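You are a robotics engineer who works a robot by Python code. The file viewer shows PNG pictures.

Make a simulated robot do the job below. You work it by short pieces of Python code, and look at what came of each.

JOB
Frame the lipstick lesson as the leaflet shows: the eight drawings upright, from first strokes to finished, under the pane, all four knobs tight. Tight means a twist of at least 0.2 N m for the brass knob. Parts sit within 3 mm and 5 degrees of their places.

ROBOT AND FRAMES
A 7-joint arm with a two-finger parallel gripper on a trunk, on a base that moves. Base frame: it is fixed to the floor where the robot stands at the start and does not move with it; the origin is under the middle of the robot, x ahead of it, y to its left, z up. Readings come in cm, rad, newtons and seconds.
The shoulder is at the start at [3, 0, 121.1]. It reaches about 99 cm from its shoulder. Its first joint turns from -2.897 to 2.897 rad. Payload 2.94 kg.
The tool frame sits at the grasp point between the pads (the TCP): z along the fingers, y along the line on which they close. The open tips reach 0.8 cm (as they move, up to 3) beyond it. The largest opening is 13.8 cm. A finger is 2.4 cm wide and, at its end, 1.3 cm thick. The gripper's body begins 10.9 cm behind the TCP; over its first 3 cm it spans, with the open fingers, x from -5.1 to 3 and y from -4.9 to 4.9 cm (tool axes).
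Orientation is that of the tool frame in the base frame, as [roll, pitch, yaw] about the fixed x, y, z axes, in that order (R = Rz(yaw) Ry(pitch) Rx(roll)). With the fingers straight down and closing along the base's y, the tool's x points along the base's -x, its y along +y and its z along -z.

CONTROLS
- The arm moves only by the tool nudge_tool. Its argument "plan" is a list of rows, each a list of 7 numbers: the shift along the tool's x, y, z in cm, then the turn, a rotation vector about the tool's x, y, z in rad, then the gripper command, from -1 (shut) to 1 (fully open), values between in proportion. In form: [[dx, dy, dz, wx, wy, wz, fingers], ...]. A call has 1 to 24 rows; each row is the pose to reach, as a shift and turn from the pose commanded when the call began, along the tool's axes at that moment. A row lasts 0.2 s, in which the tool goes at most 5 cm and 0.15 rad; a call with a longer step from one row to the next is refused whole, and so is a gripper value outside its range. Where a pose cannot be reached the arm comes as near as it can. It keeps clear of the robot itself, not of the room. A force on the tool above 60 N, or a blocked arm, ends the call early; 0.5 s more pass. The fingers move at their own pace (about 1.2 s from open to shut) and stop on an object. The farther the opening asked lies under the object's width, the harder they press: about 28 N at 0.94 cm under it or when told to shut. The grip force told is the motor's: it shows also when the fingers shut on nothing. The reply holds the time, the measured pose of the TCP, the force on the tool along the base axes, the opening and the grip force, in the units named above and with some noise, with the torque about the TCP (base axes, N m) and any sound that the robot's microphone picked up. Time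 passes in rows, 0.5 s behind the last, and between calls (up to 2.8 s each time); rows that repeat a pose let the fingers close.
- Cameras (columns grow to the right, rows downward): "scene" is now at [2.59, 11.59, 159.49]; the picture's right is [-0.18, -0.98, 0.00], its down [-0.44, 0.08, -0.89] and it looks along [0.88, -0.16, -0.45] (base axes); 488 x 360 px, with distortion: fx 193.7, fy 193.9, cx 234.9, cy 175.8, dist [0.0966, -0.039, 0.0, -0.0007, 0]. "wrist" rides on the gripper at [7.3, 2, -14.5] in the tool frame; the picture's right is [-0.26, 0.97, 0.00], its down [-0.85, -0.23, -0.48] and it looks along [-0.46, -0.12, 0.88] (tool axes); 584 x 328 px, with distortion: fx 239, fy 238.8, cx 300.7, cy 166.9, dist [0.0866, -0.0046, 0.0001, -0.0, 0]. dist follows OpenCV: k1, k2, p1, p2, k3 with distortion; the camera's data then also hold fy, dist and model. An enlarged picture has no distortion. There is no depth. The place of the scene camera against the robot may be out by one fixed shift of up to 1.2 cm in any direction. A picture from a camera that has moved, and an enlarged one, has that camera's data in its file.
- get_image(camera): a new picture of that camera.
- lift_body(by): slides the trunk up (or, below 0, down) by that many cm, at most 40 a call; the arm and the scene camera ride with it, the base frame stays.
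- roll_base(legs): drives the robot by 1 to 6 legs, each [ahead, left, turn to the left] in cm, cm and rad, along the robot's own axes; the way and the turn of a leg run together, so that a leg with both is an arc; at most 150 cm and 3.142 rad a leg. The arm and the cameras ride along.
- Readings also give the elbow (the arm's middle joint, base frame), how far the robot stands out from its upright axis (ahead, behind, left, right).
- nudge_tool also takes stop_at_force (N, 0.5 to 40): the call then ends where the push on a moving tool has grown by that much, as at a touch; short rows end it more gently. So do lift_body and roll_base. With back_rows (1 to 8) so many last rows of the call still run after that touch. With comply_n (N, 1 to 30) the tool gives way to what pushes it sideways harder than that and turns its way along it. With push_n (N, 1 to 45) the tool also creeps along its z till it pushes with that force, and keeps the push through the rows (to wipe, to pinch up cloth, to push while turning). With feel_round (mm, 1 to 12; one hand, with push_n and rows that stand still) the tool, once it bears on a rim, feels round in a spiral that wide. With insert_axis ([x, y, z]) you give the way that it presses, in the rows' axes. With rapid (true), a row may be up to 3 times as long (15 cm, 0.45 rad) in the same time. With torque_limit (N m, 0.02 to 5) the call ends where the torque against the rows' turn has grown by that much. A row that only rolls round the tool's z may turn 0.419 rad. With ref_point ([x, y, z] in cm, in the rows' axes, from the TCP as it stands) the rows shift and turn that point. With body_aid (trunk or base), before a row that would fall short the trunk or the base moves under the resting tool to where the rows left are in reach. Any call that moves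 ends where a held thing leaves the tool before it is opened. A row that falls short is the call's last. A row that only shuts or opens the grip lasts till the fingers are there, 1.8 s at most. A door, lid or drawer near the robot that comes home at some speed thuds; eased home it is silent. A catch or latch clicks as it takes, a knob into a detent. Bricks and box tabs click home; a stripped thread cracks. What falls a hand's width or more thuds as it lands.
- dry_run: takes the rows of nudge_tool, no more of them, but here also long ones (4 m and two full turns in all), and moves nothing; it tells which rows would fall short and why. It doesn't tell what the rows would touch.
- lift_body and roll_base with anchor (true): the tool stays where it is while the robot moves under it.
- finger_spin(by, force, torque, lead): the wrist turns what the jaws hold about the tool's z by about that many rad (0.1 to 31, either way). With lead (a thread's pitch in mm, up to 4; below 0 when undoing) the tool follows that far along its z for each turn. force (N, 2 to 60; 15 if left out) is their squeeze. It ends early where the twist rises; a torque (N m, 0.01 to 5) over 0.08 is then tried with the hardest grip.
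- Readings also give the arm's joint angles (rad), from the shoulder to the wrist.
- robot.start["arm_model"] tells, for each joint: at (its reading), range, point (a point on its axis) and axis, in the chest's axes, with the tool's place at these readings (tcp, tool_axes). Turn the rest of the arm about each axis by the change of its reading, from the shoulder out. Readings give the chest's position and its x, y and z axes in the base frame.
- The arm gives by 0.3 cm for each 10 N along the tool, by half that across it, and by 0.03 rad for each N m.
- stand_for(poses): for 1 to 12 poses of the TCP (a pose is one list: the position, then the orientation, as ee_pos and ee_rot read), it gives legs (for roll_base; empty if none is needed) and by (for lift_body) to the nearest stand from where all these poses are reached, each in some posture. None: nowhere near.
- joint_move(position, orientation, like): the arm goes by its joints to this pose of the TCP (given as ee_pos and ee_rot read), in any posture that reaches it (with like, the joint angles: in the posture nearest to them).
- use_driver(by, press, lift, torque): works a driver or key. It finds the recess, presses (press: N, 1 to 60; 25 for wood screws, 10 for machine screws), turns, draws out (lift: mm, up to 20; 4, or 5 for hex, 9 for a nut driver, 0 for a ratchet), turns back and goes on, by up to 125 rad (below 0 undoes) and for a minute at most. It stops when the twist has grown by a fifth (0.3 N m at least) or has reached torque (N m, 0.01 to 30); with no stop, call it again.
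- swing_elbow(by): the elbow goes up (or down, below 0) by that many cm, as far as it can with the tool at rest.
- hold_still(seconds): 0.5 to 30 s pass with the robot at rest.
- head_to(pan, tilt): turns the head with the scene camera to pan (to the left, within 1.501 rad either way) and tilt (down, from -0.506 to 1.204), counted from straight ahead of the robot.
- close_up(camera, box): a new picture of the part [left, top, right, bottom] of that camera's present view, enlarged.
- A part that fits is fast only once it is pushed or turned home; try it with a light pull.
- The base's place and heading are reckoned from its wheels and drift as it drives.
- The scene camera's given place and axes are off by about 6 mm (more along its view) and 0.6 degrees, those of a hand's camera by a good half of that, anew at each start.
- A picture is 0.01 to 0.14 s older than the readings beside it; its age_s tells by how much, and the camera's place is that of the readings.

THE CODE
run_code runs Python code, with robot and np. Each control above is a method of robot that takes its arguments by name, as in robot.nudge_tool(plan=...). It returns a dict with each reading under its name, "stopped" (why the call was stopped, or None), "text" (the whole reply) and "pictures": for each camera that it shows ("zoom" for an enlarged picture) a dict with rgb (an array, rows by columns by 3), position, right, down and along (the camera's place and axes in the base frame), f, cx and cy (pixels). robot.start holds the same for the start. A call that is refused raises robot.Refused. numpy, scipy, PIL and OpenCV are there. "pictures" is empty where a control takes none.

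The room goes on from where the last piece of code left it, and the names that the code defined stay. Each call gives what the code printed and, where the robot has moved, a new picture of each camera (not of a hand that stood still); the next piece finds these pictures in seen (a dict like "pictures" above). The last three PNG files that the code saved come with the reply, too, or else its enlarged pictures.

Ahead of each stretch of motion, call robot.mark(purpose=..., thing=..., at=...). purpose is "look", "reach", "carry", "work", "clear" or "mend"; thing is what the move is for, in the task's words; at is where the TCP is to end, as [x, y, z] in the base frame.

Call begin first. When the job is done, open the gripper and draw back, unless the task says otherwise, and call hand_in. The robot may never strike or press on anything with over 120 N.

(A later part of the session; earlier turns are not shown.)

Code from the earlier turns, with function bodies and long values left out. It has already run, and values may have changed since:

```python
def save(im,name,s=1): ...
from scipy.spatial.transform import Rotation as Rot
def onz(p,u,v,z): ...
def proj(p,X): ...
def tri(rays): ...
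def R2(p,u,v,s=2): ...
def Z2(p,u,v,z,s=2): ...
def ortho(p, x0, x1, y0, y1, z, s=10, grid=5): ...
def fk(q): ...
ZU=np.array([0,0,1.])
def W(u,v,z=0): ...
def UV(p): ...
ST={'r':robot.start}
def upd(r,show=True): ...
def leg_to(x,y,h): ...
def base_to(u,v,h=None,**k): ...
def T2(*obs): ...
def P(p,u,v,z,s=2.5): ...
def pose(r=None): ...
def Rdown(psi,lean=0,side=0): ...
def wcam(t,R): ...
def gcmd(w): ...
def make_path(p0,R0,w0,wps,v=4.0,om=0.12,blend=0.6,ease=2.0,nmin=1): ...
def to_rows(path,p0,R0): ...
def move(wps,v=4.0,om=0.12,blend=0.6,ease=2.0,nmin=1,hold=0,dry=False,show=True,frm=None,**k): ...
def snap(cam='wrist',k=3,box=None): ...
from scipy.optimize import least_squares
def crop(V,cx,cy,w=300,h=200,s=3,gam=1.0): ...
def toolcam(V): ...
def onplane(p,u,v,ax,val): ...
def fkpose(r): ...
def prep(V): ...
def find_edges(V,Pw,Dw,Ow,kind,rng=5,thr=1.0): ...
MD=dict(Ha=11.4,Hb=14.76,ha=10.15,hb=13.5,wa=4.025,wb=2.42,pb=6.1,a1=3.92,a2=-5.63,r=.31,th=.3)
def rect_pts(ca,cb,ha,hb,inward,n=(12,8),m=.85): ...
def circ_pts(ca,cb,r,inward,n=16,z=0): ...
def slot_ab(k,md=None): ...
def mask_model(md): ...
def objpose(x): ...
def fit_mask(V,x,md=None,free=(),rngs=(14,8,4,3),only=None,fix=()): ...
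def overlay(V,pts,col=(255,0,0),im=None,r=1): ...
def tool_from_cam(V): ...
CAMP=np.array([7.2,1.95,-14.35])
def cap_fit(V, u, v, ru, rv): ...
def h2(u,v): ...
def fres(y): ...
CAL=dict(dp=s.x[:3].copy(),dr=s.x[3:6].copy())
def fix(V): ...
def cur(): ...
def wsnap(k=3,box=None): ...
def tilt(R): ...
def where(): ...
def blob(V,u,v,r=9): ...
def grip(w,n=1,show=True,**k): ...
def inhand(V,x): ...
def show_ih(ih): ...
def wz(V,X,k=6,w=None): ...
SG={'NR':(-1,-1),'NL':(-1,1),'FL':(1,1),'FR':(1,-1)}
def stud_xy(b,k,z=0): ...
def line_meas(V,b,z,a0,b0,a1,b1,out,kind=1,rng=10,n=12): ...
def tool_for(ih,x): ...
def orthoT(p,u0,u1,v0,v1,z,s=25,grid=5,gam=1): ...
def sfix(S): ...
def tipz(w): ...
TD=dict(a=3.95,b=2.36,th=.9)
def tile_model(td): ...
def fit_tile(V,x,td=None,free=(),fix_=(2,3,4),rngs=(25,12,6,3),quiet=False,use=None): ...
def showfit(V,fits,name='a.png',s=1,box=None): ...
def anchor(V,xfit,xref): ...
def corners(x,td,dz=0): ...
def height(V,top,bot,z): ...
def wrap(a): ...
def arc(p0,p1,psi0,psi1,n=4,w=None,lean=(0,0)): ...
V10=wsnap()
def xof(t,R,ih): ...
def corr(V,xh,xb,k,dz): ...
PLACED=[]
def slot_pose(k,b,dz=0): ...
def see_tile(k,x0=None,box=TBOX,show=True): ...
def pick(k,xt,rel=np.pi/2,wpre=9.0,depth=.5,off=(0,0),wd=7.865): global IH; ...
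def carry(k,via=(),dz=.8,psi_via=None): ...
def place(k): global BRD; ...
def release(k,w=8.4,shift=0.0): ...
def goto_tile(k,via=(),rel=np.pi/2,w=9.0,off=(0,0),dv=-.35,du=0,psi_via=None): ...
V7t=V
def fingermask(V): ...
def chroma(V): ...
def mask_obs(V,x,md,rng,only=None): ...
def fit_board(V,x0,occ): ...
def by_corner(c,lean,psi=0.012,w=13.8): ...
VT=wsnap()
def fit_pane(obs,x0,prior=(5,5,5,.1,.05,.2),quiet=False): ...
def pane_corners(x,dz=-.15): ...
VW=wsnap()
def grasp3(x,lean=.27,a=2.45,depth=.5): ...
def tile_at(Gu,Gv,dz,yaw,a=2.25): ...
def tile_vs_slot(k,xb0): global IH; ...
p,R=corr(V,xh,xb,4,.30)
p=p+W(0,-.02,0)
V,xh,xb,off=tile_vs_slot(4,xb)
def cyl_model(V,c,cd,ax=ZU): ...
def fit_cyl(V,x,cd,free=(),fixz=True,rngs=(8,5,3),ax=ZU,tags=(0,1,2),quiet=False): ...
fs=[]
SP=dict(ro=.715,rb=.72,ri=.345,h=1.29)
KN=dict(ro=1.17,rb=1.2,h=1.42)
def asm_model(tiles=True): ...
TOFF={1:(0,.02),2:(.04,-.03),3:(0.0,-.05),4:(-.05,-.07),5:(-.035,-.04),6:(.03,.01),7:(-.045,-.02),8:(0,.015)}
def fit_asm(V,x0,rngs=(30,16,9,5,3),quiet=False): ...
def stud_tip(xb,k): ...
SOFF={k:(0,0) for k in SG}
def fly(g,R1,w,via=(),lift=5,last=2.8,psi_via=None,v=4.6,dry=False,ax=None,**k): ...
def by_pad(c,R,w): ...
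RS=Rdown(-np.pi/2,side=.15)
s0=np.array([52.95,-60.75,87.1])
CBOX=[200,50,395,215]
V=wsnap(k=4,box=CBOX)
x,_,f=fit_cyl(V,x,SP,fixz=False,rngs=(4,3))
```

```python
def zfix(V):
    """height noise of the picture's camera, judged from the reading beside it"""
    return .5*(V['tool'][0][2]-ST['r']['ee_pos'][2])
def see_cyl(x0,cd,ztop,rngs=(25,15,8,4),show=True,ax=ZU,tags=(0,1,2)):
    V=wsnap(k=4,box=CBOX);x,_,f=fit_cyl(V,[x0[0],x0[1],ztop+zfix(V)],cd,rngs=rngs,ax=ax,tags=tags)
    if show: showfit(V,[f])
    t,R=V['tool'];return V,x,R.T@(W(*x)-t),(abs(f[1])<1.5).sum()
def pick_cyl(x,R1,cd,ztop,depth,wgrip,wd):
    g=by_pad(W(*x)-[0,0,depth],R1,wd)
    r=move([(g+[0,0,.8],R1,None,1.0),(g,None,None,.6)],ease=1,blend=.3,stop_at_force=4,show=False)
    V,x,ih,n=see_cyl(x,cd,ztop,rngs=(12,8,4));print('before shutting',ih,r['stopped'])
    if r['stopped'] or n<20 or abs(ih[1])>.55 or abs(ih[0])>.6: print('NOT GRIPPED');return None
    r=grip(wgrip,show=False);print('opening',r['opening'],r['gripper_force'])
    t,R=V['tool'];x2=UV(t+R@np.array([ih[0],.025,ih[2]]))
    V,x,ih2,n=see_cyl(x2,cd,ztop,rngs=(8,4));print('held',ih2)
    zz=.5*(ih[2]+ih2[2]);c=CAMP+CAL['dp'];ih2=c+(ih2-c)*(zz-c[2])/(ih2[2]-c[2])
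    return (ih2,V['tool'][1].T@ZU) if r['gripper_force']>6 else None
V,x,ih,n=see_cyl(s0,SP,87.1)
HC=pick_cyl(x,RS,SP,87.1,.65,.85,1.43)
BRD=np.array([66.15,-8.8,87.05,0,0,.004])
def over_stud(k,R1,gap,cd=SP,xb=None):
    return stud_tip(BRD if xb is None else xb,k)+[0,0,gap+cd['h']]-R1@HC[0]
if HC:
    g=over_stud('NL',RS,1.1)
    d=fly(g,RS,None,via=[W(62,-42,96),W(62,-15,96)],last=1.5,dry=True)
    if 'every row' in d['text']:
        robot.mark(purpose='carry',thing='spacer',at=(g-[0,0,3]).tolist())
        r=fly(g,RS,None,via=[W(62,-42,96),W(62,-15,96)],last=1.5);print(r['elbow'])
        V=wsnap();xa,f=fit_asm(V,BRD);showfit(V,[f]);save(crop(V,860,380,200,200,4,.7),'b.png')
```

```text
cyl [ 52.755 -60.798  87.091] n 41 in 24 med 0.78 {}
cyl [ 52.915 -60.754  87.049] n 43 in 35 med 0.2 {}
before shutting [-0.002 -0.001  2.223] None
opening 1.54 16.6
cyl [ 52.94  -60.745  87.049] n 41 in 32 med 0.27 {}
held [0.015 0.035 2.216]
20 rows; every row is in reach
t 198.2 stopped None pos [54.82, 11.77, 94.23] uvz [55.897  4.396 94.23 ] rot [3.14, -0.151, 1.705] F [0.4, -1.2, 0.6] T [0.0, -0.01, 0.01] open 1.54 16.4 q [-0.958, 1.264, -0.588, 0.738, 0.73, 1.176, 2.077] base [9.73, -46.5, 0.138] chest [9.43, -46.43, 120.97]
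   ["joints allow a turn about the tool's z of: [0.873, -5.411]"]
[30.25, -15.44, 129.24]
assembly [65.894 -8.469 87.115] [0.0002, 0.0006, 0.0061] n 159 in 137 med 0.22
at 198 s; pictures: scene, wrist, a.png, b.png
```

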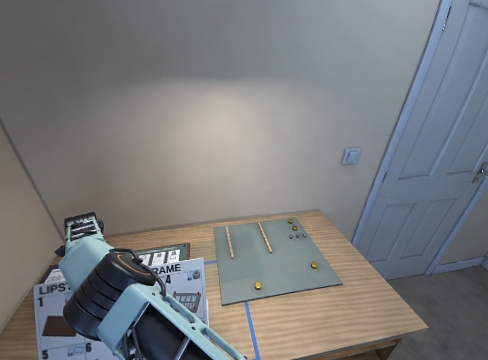

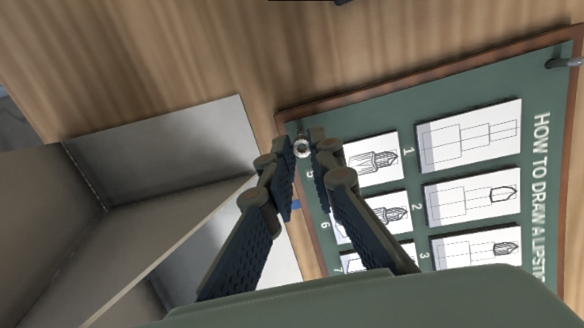

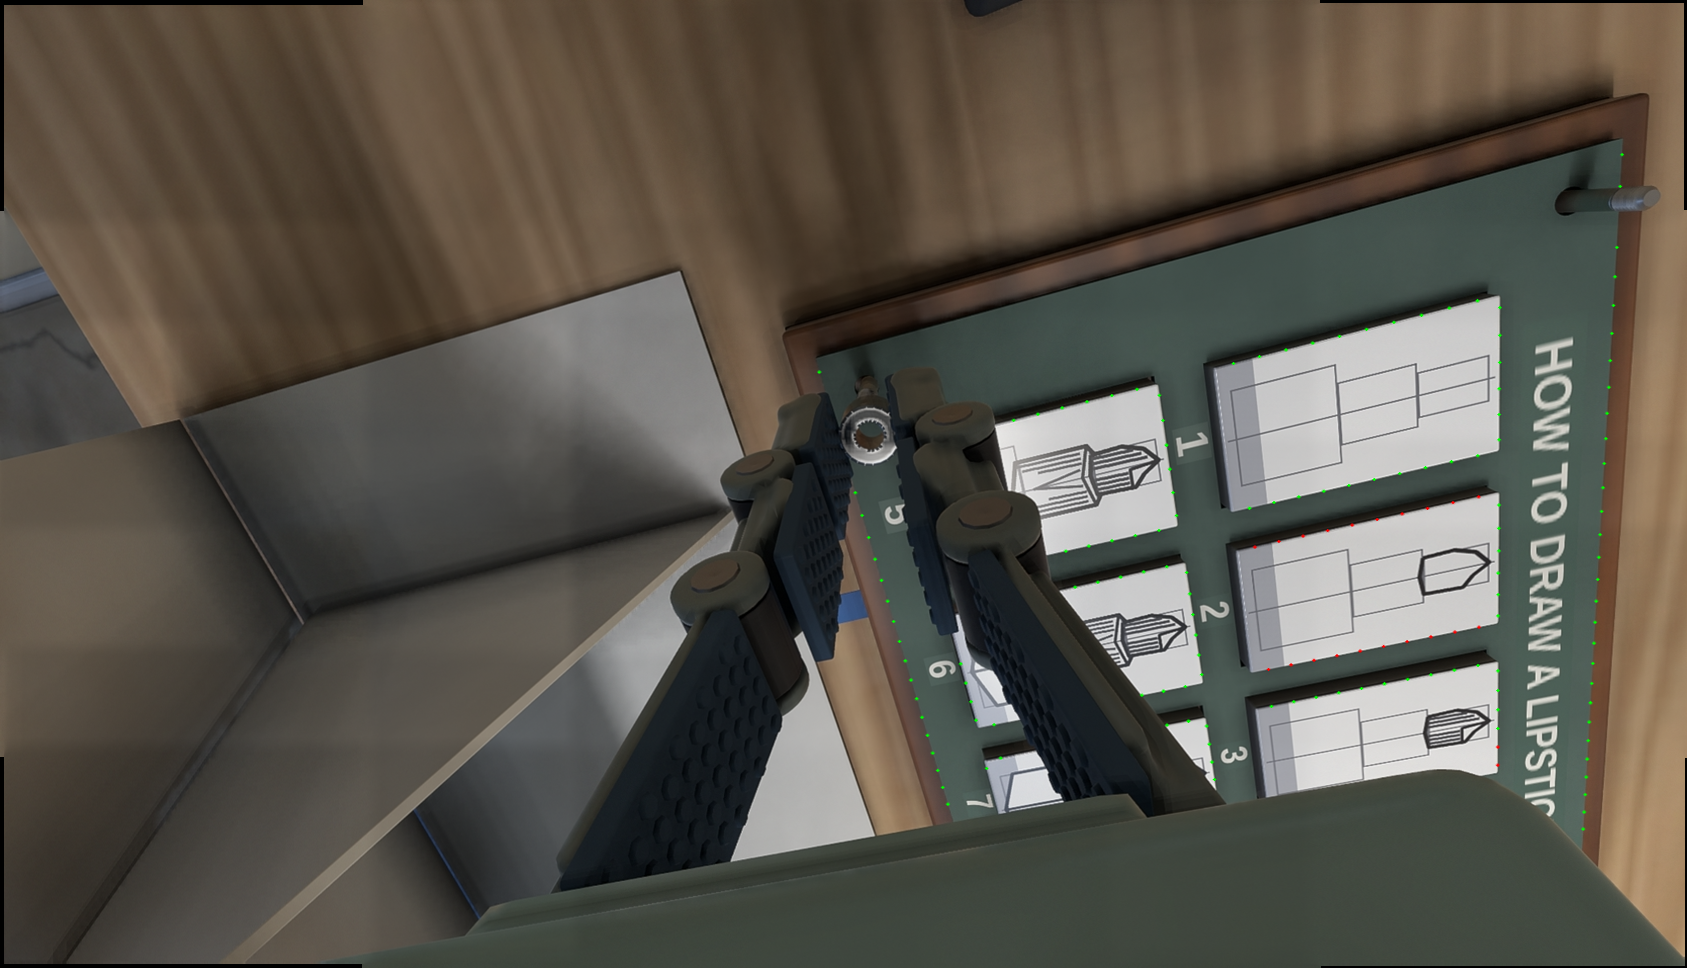

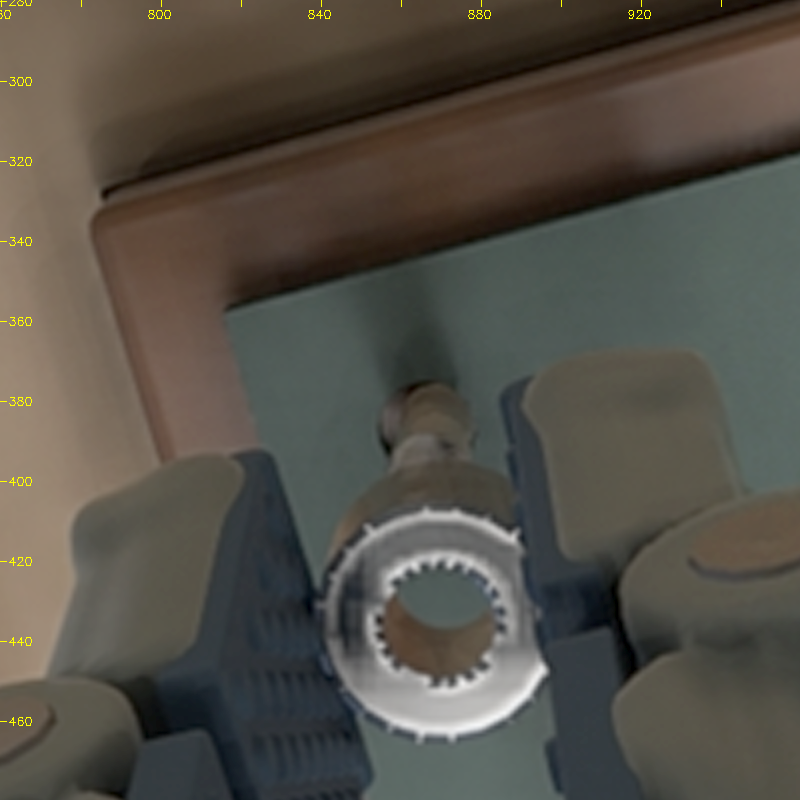

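```python
def draw_circles(z,items,cx,w=200,h=150,s=5,gam=.65):
    c=proj(z,cx)[0];im=crop(z,c[0],c[1],w,h,s,gam);x0,y0=int(c[0]-w/2),int(c[1]-h/2)
    for X,rr,col in items:
        q=(proj(z,circ_pts(0,0,rr,False,36)[0]+X)-[x0,y0])*s+(s-1)/2;im=overlay(z,q,col,im)
    return im
def stud_items(tip): return [(tip,.21,(255,0,0)),(tip-[0,0,.75],.3,(255,0,0)),(tip-[0,0,2.22],.3,(255,0,0))]
def held_items(V,cd=SP):
    t,R=V['tool'];c=t+R@HC[0];ax=R@HC[1];it=[(c,cd['ro'],(0,255,0)),(c-ax*cd['h'],cd['rb'],(0,255,255))]
    if cd.get('ri'): it+=[(c,cd['ri'],(0,255,0)),(c-ax*cd['h'],cd['ri'],(0,255,255))]
    return it
SOFF={k:(.05,0) for k in SG}
z=wz(V,stud_tip(xa,'NL'));z2_=wz(V,stud_tip(xa,'FL')-[0,0,1])
save(np.vstack([draw_circles(z,stud_items(stud_tip(xa,'NL'))+held_items(V),stud_tip(xa,'NL'),240,190,4),draw_circles(z2_,stud_items(stud_tip(xa,'FL')),stud_tip(xa,'FL')-[0,0,1.2],240,110,4)]),'a.png')
def stud_off(V,xa,k,cd=SP):
    t,R=V['tool'];c=t+R@HC[0]-(R@HC[1])*cd['h'];return UV(c-stud_tip(xa,k))
print(stud_off(V,xa,'NL'))
```

```text
[ 0.165 -0.308  1.285]
at 198 s; pictures: a.png
```

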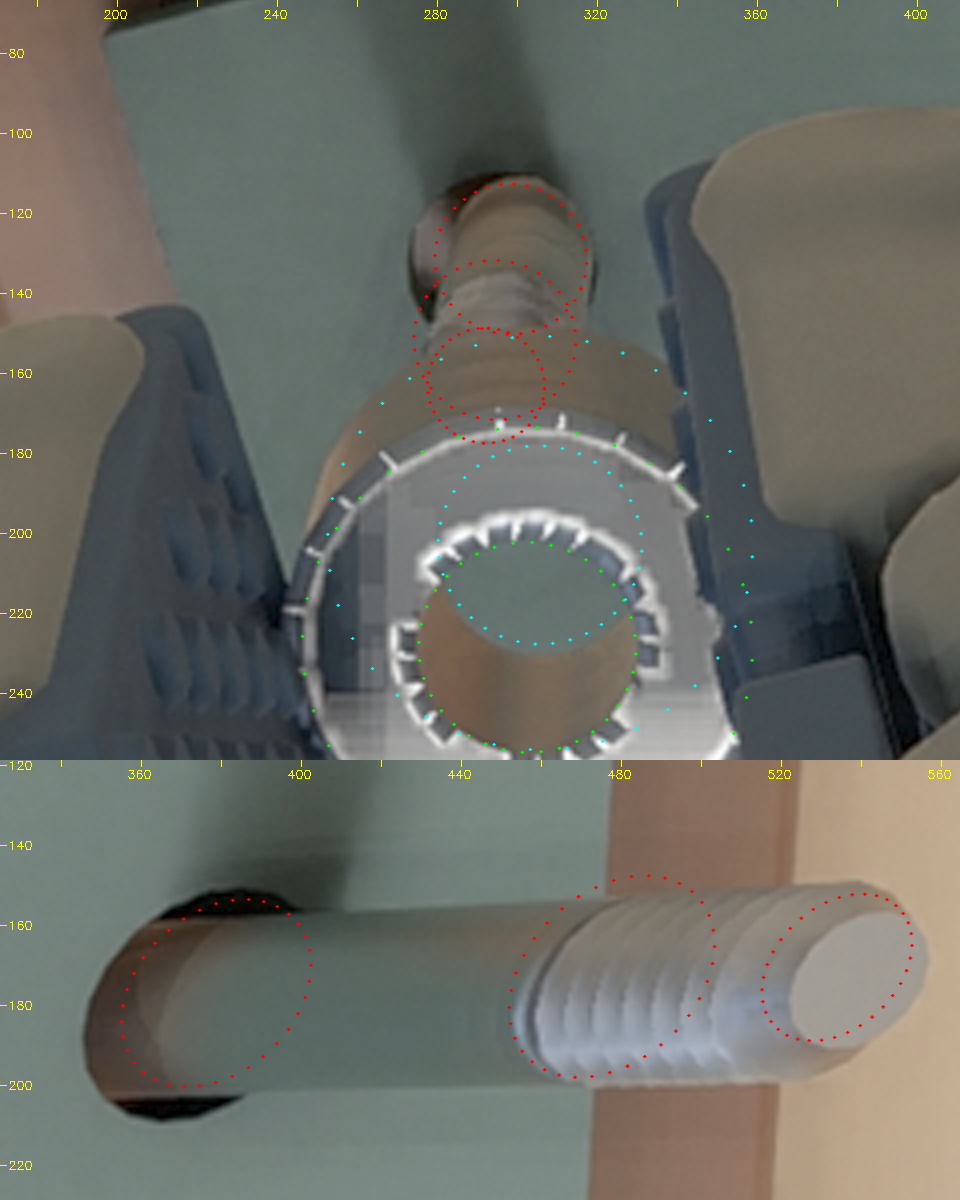

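```python
SOFF={k:(.08,0) for k in SG}
def check_stud(k,xa,cd=SP):
    V=wsnap();xa,f=fit_asm(V,xa,rngs=(20,9,5,3));off=stud_off(V,xa,k,cd);print('offset',off)
    tip=stud_tip(xa,k);z=wz(V,tip);save(draw_circles(z,stud_items(tip)+held_items(V,cd),tip,240,220,4),'a.png')
    return V,xa,off
def thread_on(k,V,xa,drop=1.95):
    off=stud_off(V,xa,k)
    for i,h in enumerate((.35,.2,.15)):
        t,R=V['tool']
        r=move([(t-W(off[0],off[1],off[2]-min(h,off[2])),R,None,.35)],ease=1,show=False,stop_at_force=4)
        V,xa,off=check_stud(k,xa)
        if np.hypot(off[0],off[1])<.09: break
    t,R=V['tool']
    r=move([(t-W(off[0]*.7,off[1]*.7,off[2]),R,None,.2),(t-W(off[0]*.7,off[1]*.7,off[2]+.5),R,None,.25),(t-W(off[0]*.7,off[1]*.7,off[2]+drop),R,None,.5)],ease=1,blend=.2,stop_at_force=5)
    return check_stud(k,xa)
V,xa,off=thread_on('NL',V,xa)
```

```text
assembly [65.792 -8.341 86.943] [0.0013, 0.0019, 0.0053] n 159 in 138 med 0.22
offset [ 0.022 -0.008  0.392]
t 201.4 stopped None pos [54.78, 11.96, 90.76] uvz [55.882  4.59  90.76 ] rot [3.14, -0.151, 1.705] F [0.3, 0.5, -0.4] T [0.01, 0.03, -0.02] open 1.54 16.2 q [-0.951, 1.318, -0.572, 0.721, 0.735, 1.134, 2.077] base [9.73, -46.5, 0.138] chest [9.43, -46.43, 120.97]
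   ["joints allow a turn about the tool's z of: [0.873, -5.411]"]
assembly [65.761 -8.496 87.009] [0.0023, 0.0008, 0.0035] n 116 in 95 med 0.33
offset [ 0.04  -0.071 -2.008]
at 201 s; pictures: scene, wrist, a.png
```

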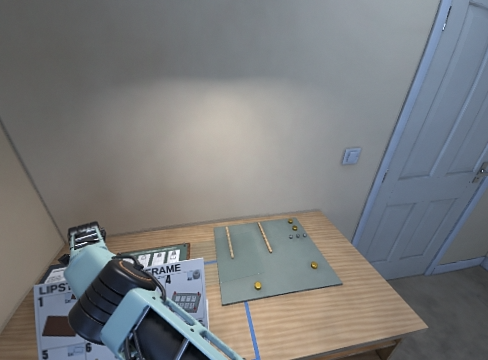

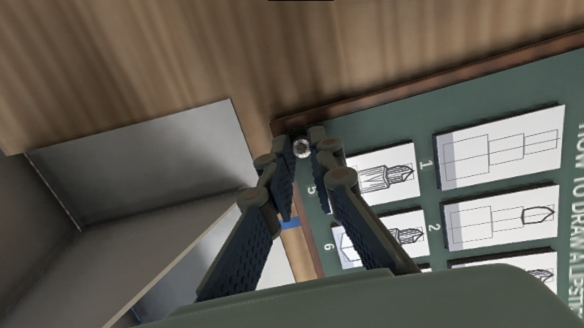

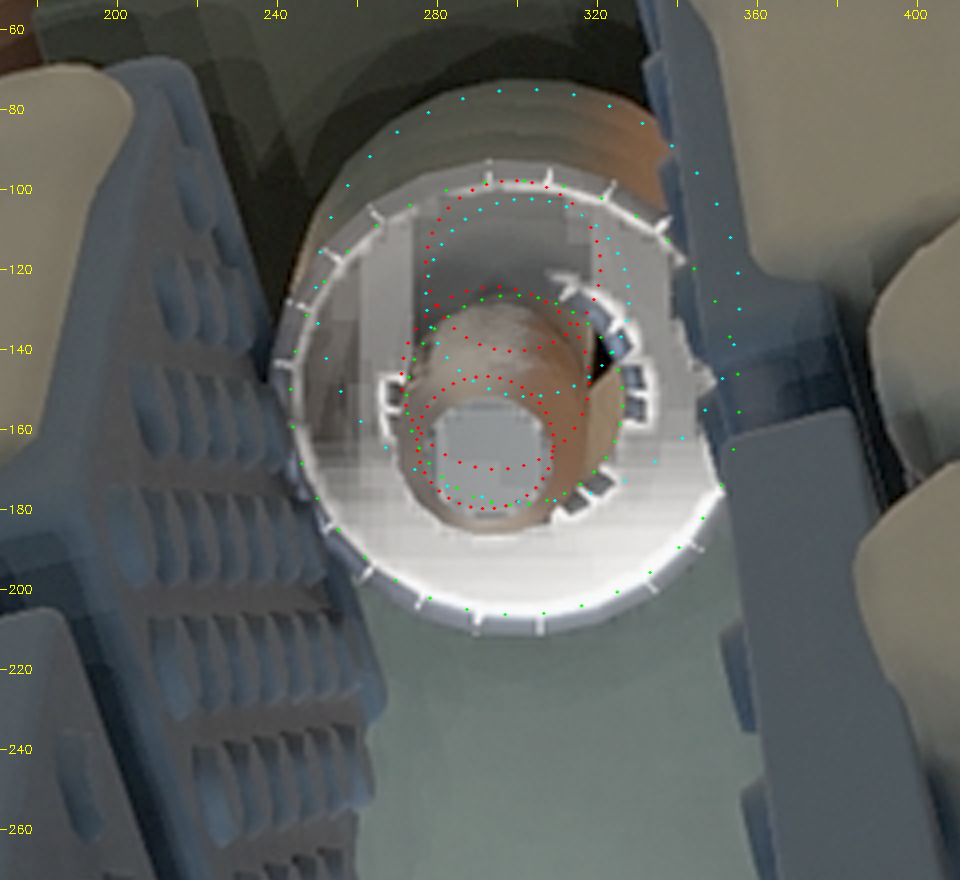

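```python
def let_go(thing,w):
    t,R=cur();robot.mark(purpose='clear',thing=thing,at=(t+[0,0,4]).tolist());ST['w']=w
    return move([(t,None,w)],nmin=2,show=False)
def fetch_spacer(s,R1,via):
    global HC
    s=np.array(s,float)
    robot.mark(purpose='reach',thing='spacer',at=by_pad(W(*s)-[0,0,.6],R1,1.4).tolist())
    r=fly(by_pad(W(*s)+[0,0,1.3],R1,2.5),R1,2.5,via=via)
    V,x,ih,n=see_cyl(s,SP,87.1)
    if n<22 or np.linalg.norm(x[:2]-s[:2])>.8: print('NOT FOUND');HC=None;return
    HC=pick_cyl(x,R1,SP,87.1,.6,.85,1.43)
BRD=np.array([66.0,-8.75,87.03,0,0,.004])
let_go('spacer',2.4)
RL=Rdown(0,lean=.26)
fetch_spacer([73.45,-75.25,87.1],RL,[W(63,-12,96),W(66,-45,96)])
if HC:
    g=over_stud('FR',RL,1.0)
    robot.mark(purpose='carry',thing='spacer',at=(g-[0,0,3]).tolist())
    r=fly(g,RL,None,via=[W(74,-45,96)],last=1.5)
    V,xa,off=check_stud('FR',BRD)
```

```text
t 207.5 stopped None pos [82.19, -64.81, 91.55] uvz [ 72.87  -75.137  91.55 ] rot [-3.141, 0.259, -3.006] F [-0.3, -0.4, 0.2] T [0.01, 0.01, -0.03] open 2.43 0.0 q [0.33, 1.155, -0.243, 0.972, 0.44, 0.827, -0.667] base [9.73, -46.5, 0.138] chest [9.43, -46.43, 121.02]
   ["joints allow a turn about the tool's z of: [3.84, -2.793]"]
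cyl [ 73.673 -75.148  87.   ] n 43 in 17 med 1.37 {}
cyl [ 73.553 -75.205  87.023] n 43 in 23 med 0.68 {}
before shutting [ 0.015 -0.061  2.119] None
opening 1.61 17.6
cyl [ 73.487 -75.106  87.115] n 41 in 25 med 0.31 {}
held [0.014 0.031 2.101]
t 213.4 stopped None pos [77.69, -11.86, 93.69] uvz [ 75.431 -22.058  93.69 ] rot [3.139, 0.262, -3.002] F [0.4, 0.5, -1.7] T [0.01, 0.0, 0.01] open 1.61 18.5 q [-0.559, 1.182, -0.431, 0.897, 0.384, 0.88, 0.216] base [9.73, -46.5, 0.138] chest [9.49, -46.27, 121.15]
   ["joints allow a turn about the tool's z of: [2.967, -3.665]"]
assembly [66.052 -8.943 87.091] [-0.0008, 0.0102, 0.0044] n 90 in 78 med 0.26
offset [-0.386  0.25   1.132]
at 213 s; pictures: scene, wrist, a.png
```

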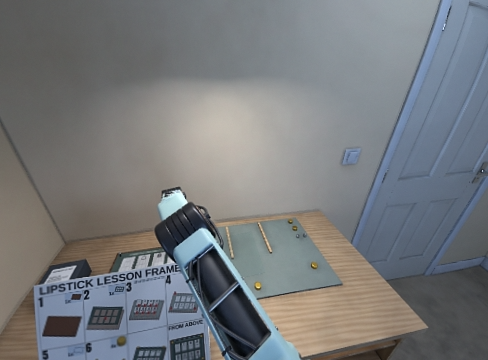

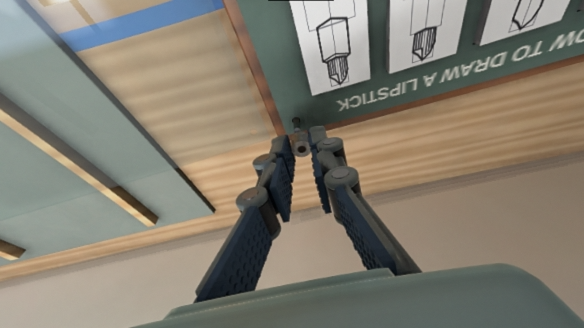

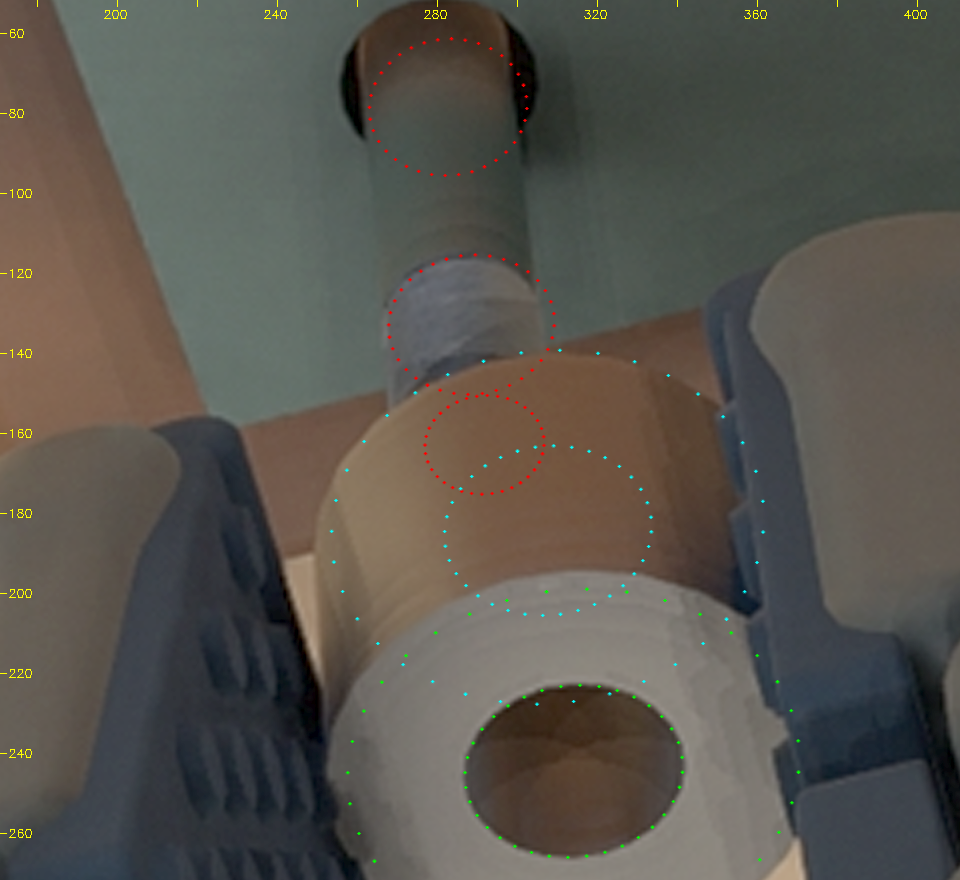

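```python
SP.update(ro=.76,rb=.78,h=1.2);SOFF['FR']=(.08,-.03)
V,xa,off=thread_on('FR',V,xa,drop=1.9)
```

```text
assembly [66.006 -8.953 87.042] [-0.0004, 0.0095, 0.0038] n 83 in 73 med 0.24
offset [ 0.028 -0.051  0.559]
t 216.6 stopped stopped in row 8: the force on the tool changed by as much as was asked; the commanded pose now lies on the row's line, as far along as the tool got pos [78.08, -12.23, 91.65] uvz [ 75.769 -22.476  91.65 ] rot [3.137, 0.26, -3.002] F [0.0, -0.2, -0.3] T [0.02, 0.03, -0.03] open 1.61 18.6 q [-0.541, 1.223, -0.421, 0.867, 0.386, 0.864, 0.215] base [9.73, -46.5, 0.138] chest [9.47, -46.28, 121.15]
   ["joints allow a turn about the tool's z of: [2.967, -3.665]", "stopped in row 8: the force on the tool changed by as much as was asked; the commanded pose now lies on the row's line, as far along as the tool got"]
assembly [66.031 -8.891 86.977] [-0.0022, 0.0092, 0.0041] n 82 in 72 med 0.27
offset [-0.01  -0.047 -0.77 ]
at 217 s; pictures: scene, wrist, a.png
```

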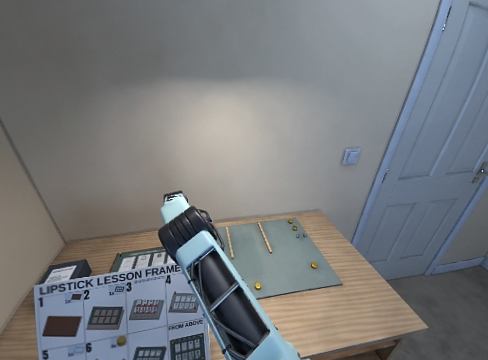

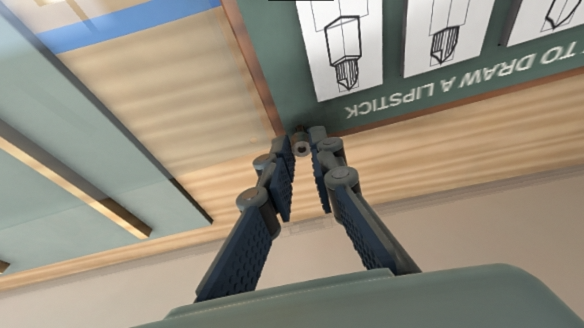

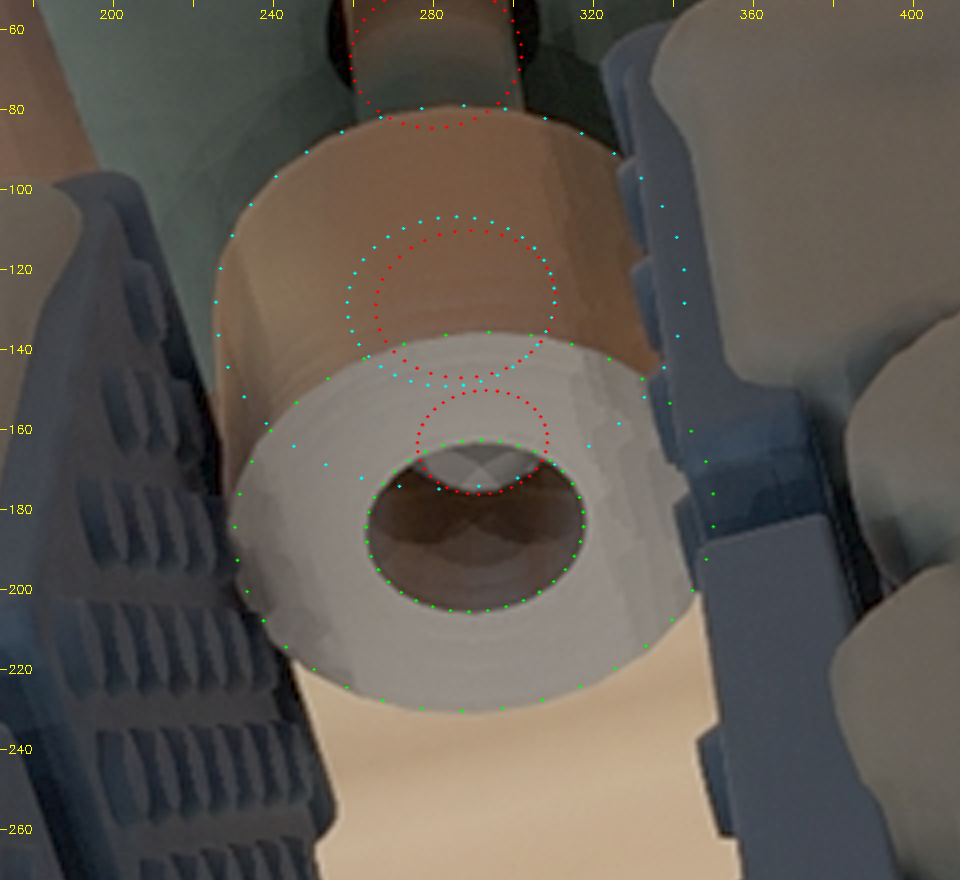

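```python
t,R=V['tool']
r=move([(t+W(0.01,.06,0),R,None,.1),(t+W(0.01,.06,-1.2),R,None,.35)],ease=1,blend=.2,stop_at_force=6)
V,xa,off=check_stud('FR',xa)
```

```text
t 218.2 stopped None pos [78.01, -12.24, 90.64] uvz [ 75.698 -22.477  90.64 ] rot [3.139, 0.26, -3.002] F [-1.9, -0.2, 0.7] T [-0.01, 0.07, -0.01] open 1.61 18.4 q [-0.539, 1.244, -0.417, 0.857, 0.386, 0.855, 0.218] base [9.73, -46.5, 0.138] chest [9.44, -46.29, 121.16]
   ["joints allow a turn about the tool's z of: [2.967, -3.665]"]
assembly [66.137 -8.992 87.058] [-0.0013, 0.01, 0.0052] n 77 in 68 med 0.24
offset [-0.02   0.026 -1.828]
at 218 s; pictures: scene, wrist, a.png
```

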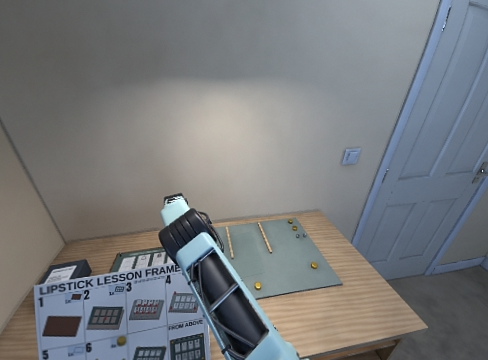

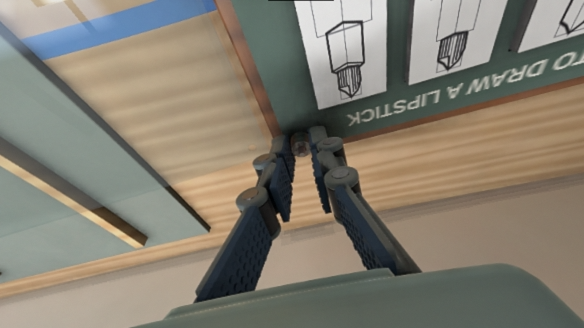

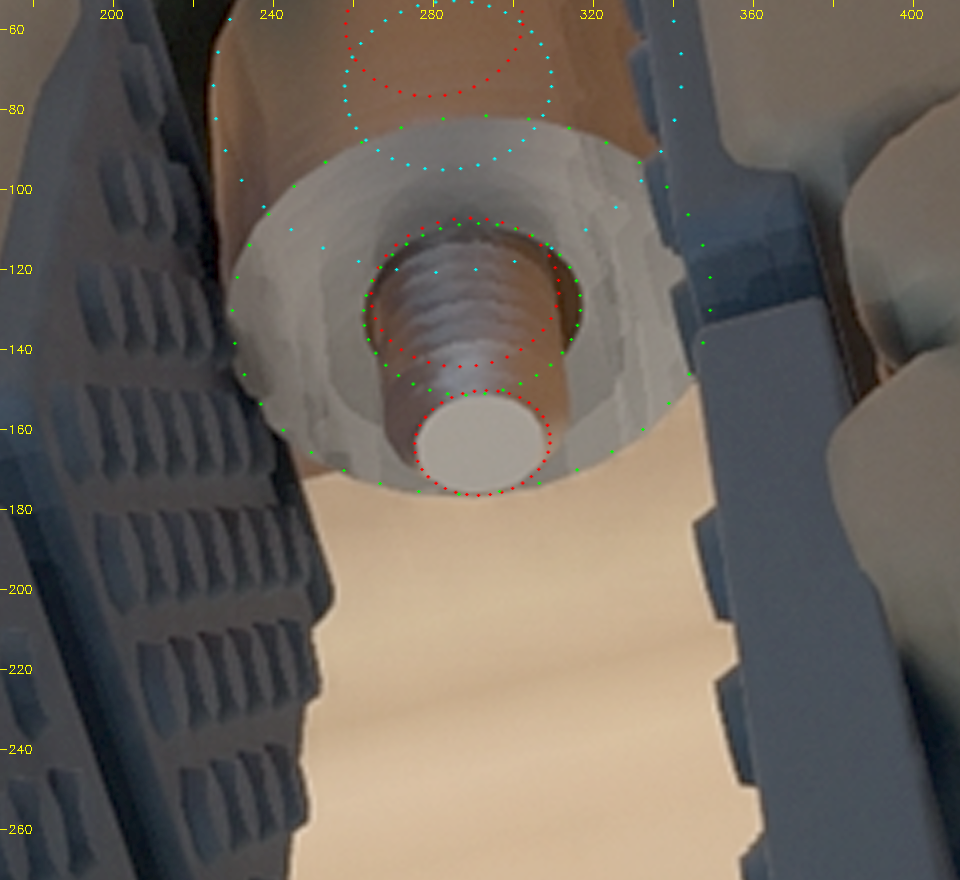

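```python
def Rlean(az,lean): return Rot.from_rotvec([0,0,az]).as_matrix()@Rdown(0,lean=lean)
let_go('spacer',2.4)
fetch_spacer([73.55,-78.85,87.1],Rlean(-.8,.26),[W(74,-45,96)])
if HC:
    RN=Rlean(-np.pi/2,.26)
    g=over_stud('NR',RN,.9)
    robot.mark(purpose='carry',thing='spacer',at=(g-[0,0,3]).tolist())
    r=fly(g,RN,None,via=[W(61,-45,96)],last=1.5)
    V,xa,off=check_stud('NR',BRD)
```

```text
t 223.1 stopped None pos [82.55, -67.85, 90.96] uvz [ 72.823 -78.198  90.96 ] rot [3.14, 0.259, 2.47] F [0.5, -0.4, 0.2] T [0.03, 0.03, 0.01] open 2.39 0.1 q [0.192, 1.243, -0.517, 0.885, 0.49, 0.867, 0.208] base [9.73, -46.5, 0.138] chest [9.35, -46.45, 121.05]
   ["joints allow a turn about the tool's z of: [2.967, -3.665]"]
cyl [ 73.822 -78.529  87.087] n 43 in 41 med 0.4 {}
cyl [ 73.731 -78.637  87.02 ] n 41 in 29 med 0.65 {}
before shutting [-0.159 -0.109  2.212] None
opening 1.61 18.9
cyl [ 73.814 -78.583  87.018] n 37 in 31 med 0.6 {}
held [-0.141  0.017  2.221]
t 228.8 stopped None pos [58.53, -14.03, 93.71] uvz [ 56.153 -21.668  93.71 ] rot [3.134, 0.258, 1.702] F [-0.7, -0.7, -0.2] T [0.01, -0.03, -0.03] open 1.61 18.9 q [-1.065, 1.108, -0.855, 1.372, 0.595, 1.087, 1.766] base [9.73, -46.5, 0.138] chest [9.51, -46.39, 121.14]
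   ["joints allow a turn about the tool's z of: [1.396, -5.585]"]
assembly [65.967 -8.717 87.01 ] [0.0, 0.0002, 0.0043] n 89 in 88 med 0.16
offset [ 0.079 -0.079  1.084]
at 229 s; pictures: scene, wrist, a.png
```

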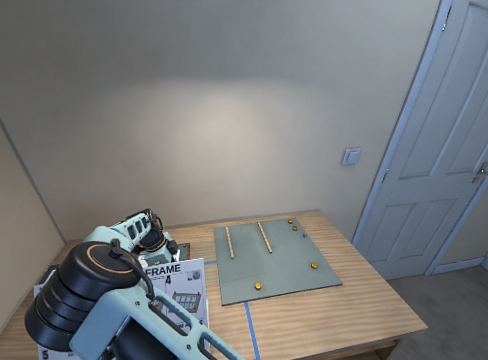

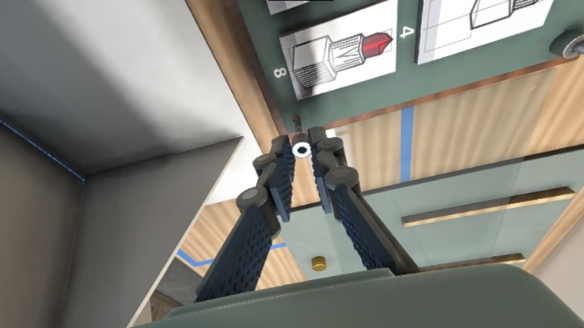

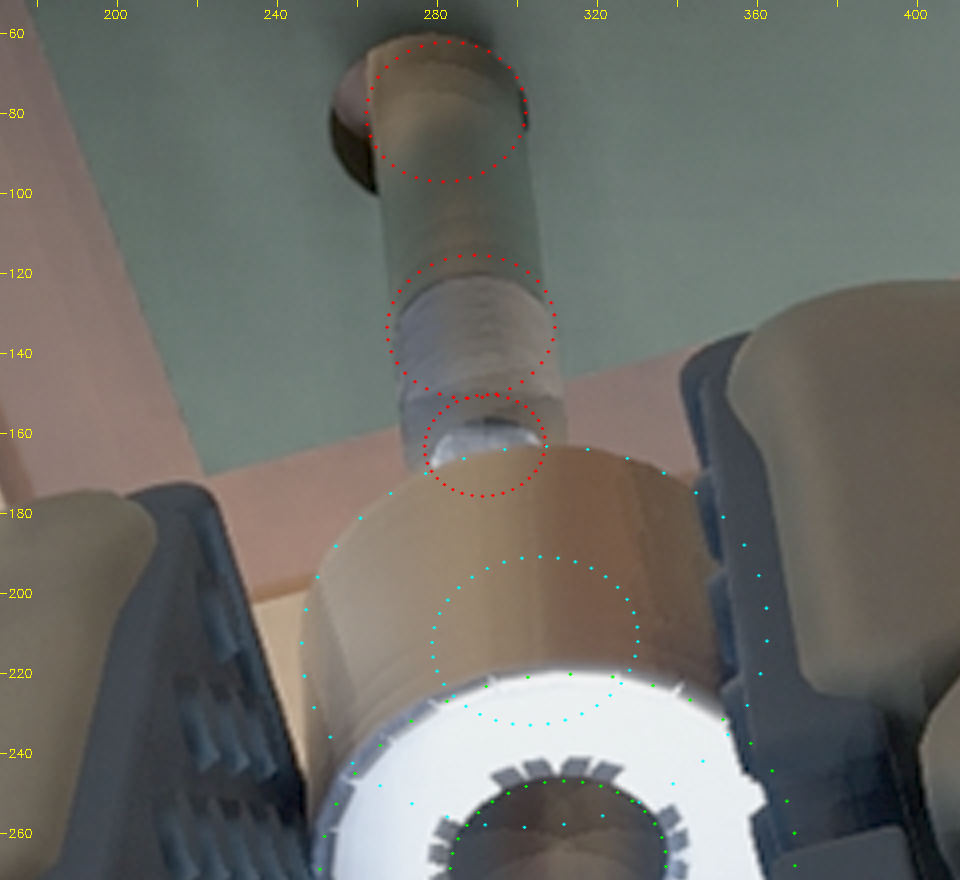

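```python
import inspect
print(SOFF, HC)
where()
```

```text
{'NR': (0.08, 0), 'NL': (0.08, 0), 'FL': (0.08, 0), 'FR': (0.08, -0.03)} (array([-0.139,  0.017,  2.216]), array([-0.259, -0.007, -0.966]))
tool [ 56.097 -21.657  93.626] psi,lean,side [-1.5731, 0.0058, -0.2538]
at 229 s; pictures: none, as the robot has not moved
```

```python
SOFF['NR']=(.08,-.06)
robot.mark(purpose='carry',thing='spacer',at=(cur()[0]-[0,0,3.0]).tolist())
V,xa,off=thread_on('NR',V,xa,drop=1.9)
where()
```

```text
assembly [66.026 -8.836 86.953] [0.0002, -0.0011, 0.0044] n 85 in 85 med 0.16
offset [-0.03   0.091  0.322]
assembly [65.996 -8.708 87.001] [0.0011, -0.0009, 0.0047] n 85 in 85 med 0.17
offset [ 0.058 -0.058  0.189]
t 232.3 stopped None pos [58.48, -14.07, 90.62] uvz [ 56.098 -21.701  90.62 ] rot [3.134, 0.258, 1.704] F [0.6, 0.2, -0.6] T [0.01, 0.0, -0.06] open 1.61 18.6 q [-1.052, 1.154, -0.826, 1.367, 0.614, 1.042, 1.77] base [9.73, -46.5, 0.138] chest [9.51, -46.37, 121.14]
   ["joints allow a turn about the tool's z of: [1.396, -5.585]"]
assembly [65.974 -8.813 87.156] [0.0007, -0.002, 0.0066] n 81 in 81 med 0.22
offset [ 0.026  0.051 -1.879]
tool [ 56.073 -21.708  90.779] psi,lean,side [-1.571, 0.0072, -0.2533]
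at 232 s; pictures: scene, wrist, a.png
```

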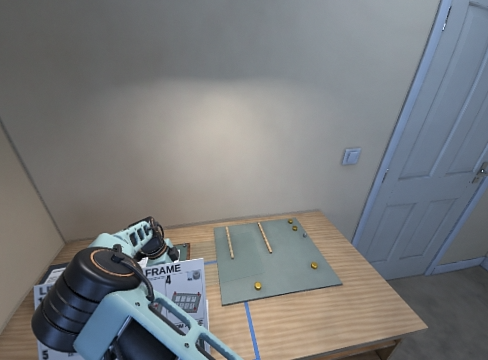

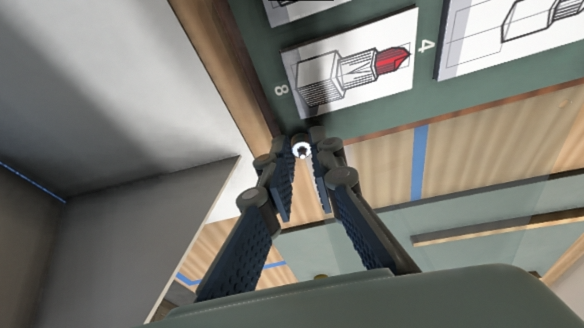

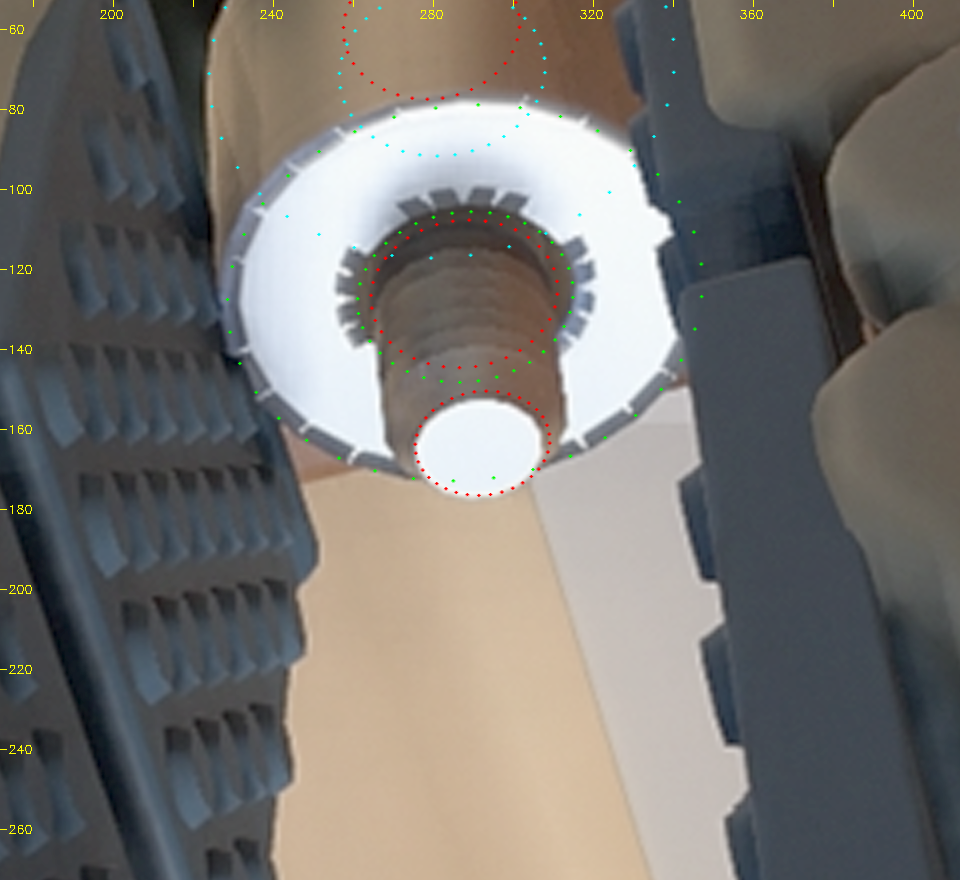

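```python
r=let_go('spacer',2.4)
print(r['text'])
print([k for k in r.keys()])
s=np.array([73.6,-82.5,87.1]);R1=Rdown(0,lean=.26)
fly(by_pad(W(*s)+[0,0,1.3],R1,2.5),R1,2.5,via=[W(60,-40,99),W(69,-72,98)],dry=True)
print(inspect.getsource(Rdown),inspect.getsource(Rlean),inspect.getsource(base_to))
```

```text
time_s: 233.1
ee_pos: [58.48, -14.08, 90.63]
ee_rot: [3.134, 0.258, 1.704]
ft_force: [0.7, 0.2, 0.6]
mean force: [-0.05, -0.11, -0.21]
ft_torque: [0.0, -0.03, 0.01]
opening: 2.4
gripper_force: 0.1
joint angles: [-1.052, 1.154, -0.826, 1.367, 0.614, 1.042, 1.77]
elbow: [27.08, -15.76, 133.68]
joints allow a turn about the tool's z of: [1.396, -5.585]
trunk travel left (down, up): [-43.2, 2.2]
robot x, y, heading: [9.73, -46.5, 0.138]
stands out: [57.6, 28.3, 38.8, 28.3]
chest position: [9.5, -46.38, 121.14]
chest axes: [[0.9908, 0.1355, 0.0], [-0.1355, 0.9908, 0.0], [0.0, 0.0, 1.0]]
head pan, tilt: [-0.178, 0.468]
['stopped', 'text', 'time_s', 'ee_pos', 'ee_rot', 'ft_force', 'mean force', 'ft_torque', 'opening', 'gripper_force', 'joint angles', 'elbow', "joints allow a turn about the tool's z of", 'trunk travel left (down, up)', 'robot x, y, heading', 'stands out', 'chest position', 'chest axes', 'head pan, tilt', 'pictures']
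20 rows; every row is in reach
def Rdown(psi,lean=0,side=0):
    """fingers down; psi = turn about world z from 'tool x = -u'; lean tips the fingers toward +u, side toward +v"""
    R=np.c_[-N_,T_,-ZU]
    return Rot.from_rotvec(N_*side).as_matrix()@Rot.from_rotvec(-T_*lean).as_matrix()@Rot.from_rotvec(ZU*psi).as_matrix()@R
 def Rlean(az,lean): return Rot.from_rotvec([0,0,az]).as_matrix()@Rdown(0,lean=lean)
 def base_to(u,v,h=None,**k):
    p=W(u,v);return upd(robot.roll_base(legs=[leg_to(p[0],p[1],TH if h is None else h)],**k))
at 233 s; pictures: scene, wrist
```

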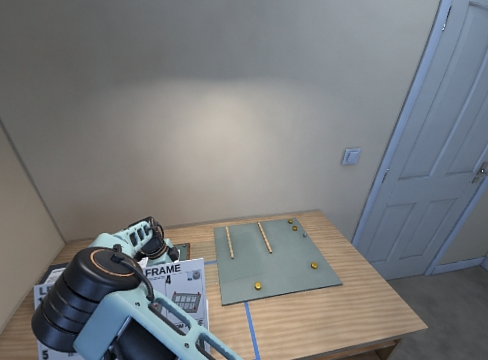

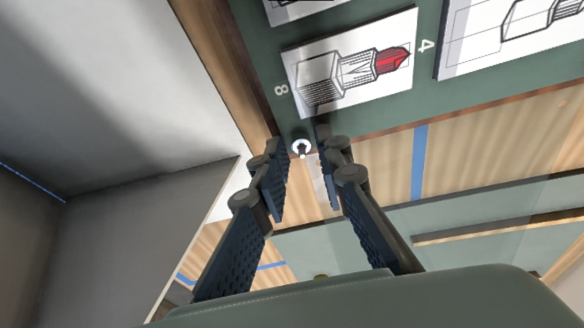

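```python
fetch_spacer([73.6,-82.5,87.1],Rdown(0,lean=.26),[W(61,-38,99),W(69,-72,98)])
where()
```

```text
t 237.6 stopped None pos [82.98, -72.12, 91.26] uvz [ 72.683 -82.487  91.26 ] rot [-3.132, 0.263, -3.014] F [0.0, 0.4, -0.5] T [0.0, 0.0, 0.0] open 2.4 0.1 q [0.452, 1.292, -0.244, 0.695, 0.428, 0.963, -0.698] base [9.73, -46.5, 0.138] chest [9.51, -46.38, 121.17]
   ["joints allow a turn about the tool's z of: [3.84, -2.443]"]
cyl [ 73.712 -82.488  87.053] n 40 in 29 med 0.51 {}
cyl [ 73.81  -82.463  87.072] n 43 in 40 med 0.3 {}
before shutting [-0.139  0.108  2.255] None
opening 1.62 19.1
cyl [ 73.691 -82.506  87.056] n 40 in 35 med 0.38 {}
held [-0.14   0.025  2.261]
tool [ 72.967 -82.553  89.203] psi,lean,side [0.0032, 0.2634, 0.0096]
at 239 s; pictures: scene, wrist, a.png
```

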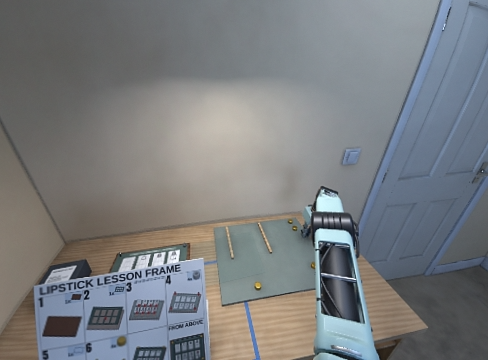

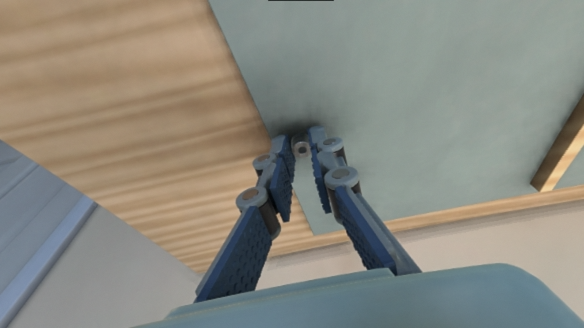

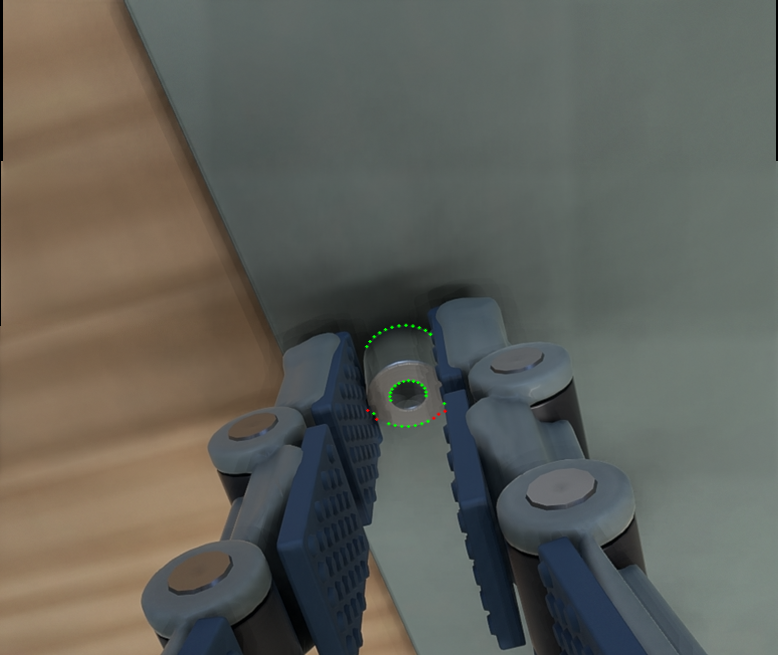

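```python
R1=Rdown(0,lean=.26)
g=over_stud('FL',R1,1.0);print(UV(g))
dv=23.0
p1=g-W(0,dv,0)+[0,0,3.5]
t,R=cur()
move([(t+[0,0,2],None,None,1.6),(t+[0,0,7]+W(0,4,0),None,None),(p1+W(0,-8,1),R1,None),(p1,R1,None)],v=4.6,dry=True)
move([(t+[0,0,2],None,None,1.6),(t+[0,0,7]+W(0,4,0),None,None),(p1+W(0,-8,1),R1,None),(p1-[0,0,6.5],R1,None)],v=4.6,dry=True)
print(UV(p1))
```

```text
[75.353  4.765 93.597]
18 rows; every row is in reach
19 rows; every row is in reach
[ 75.353 -18.235  97.097]
at 239 s; pictures: scene, wrist
```

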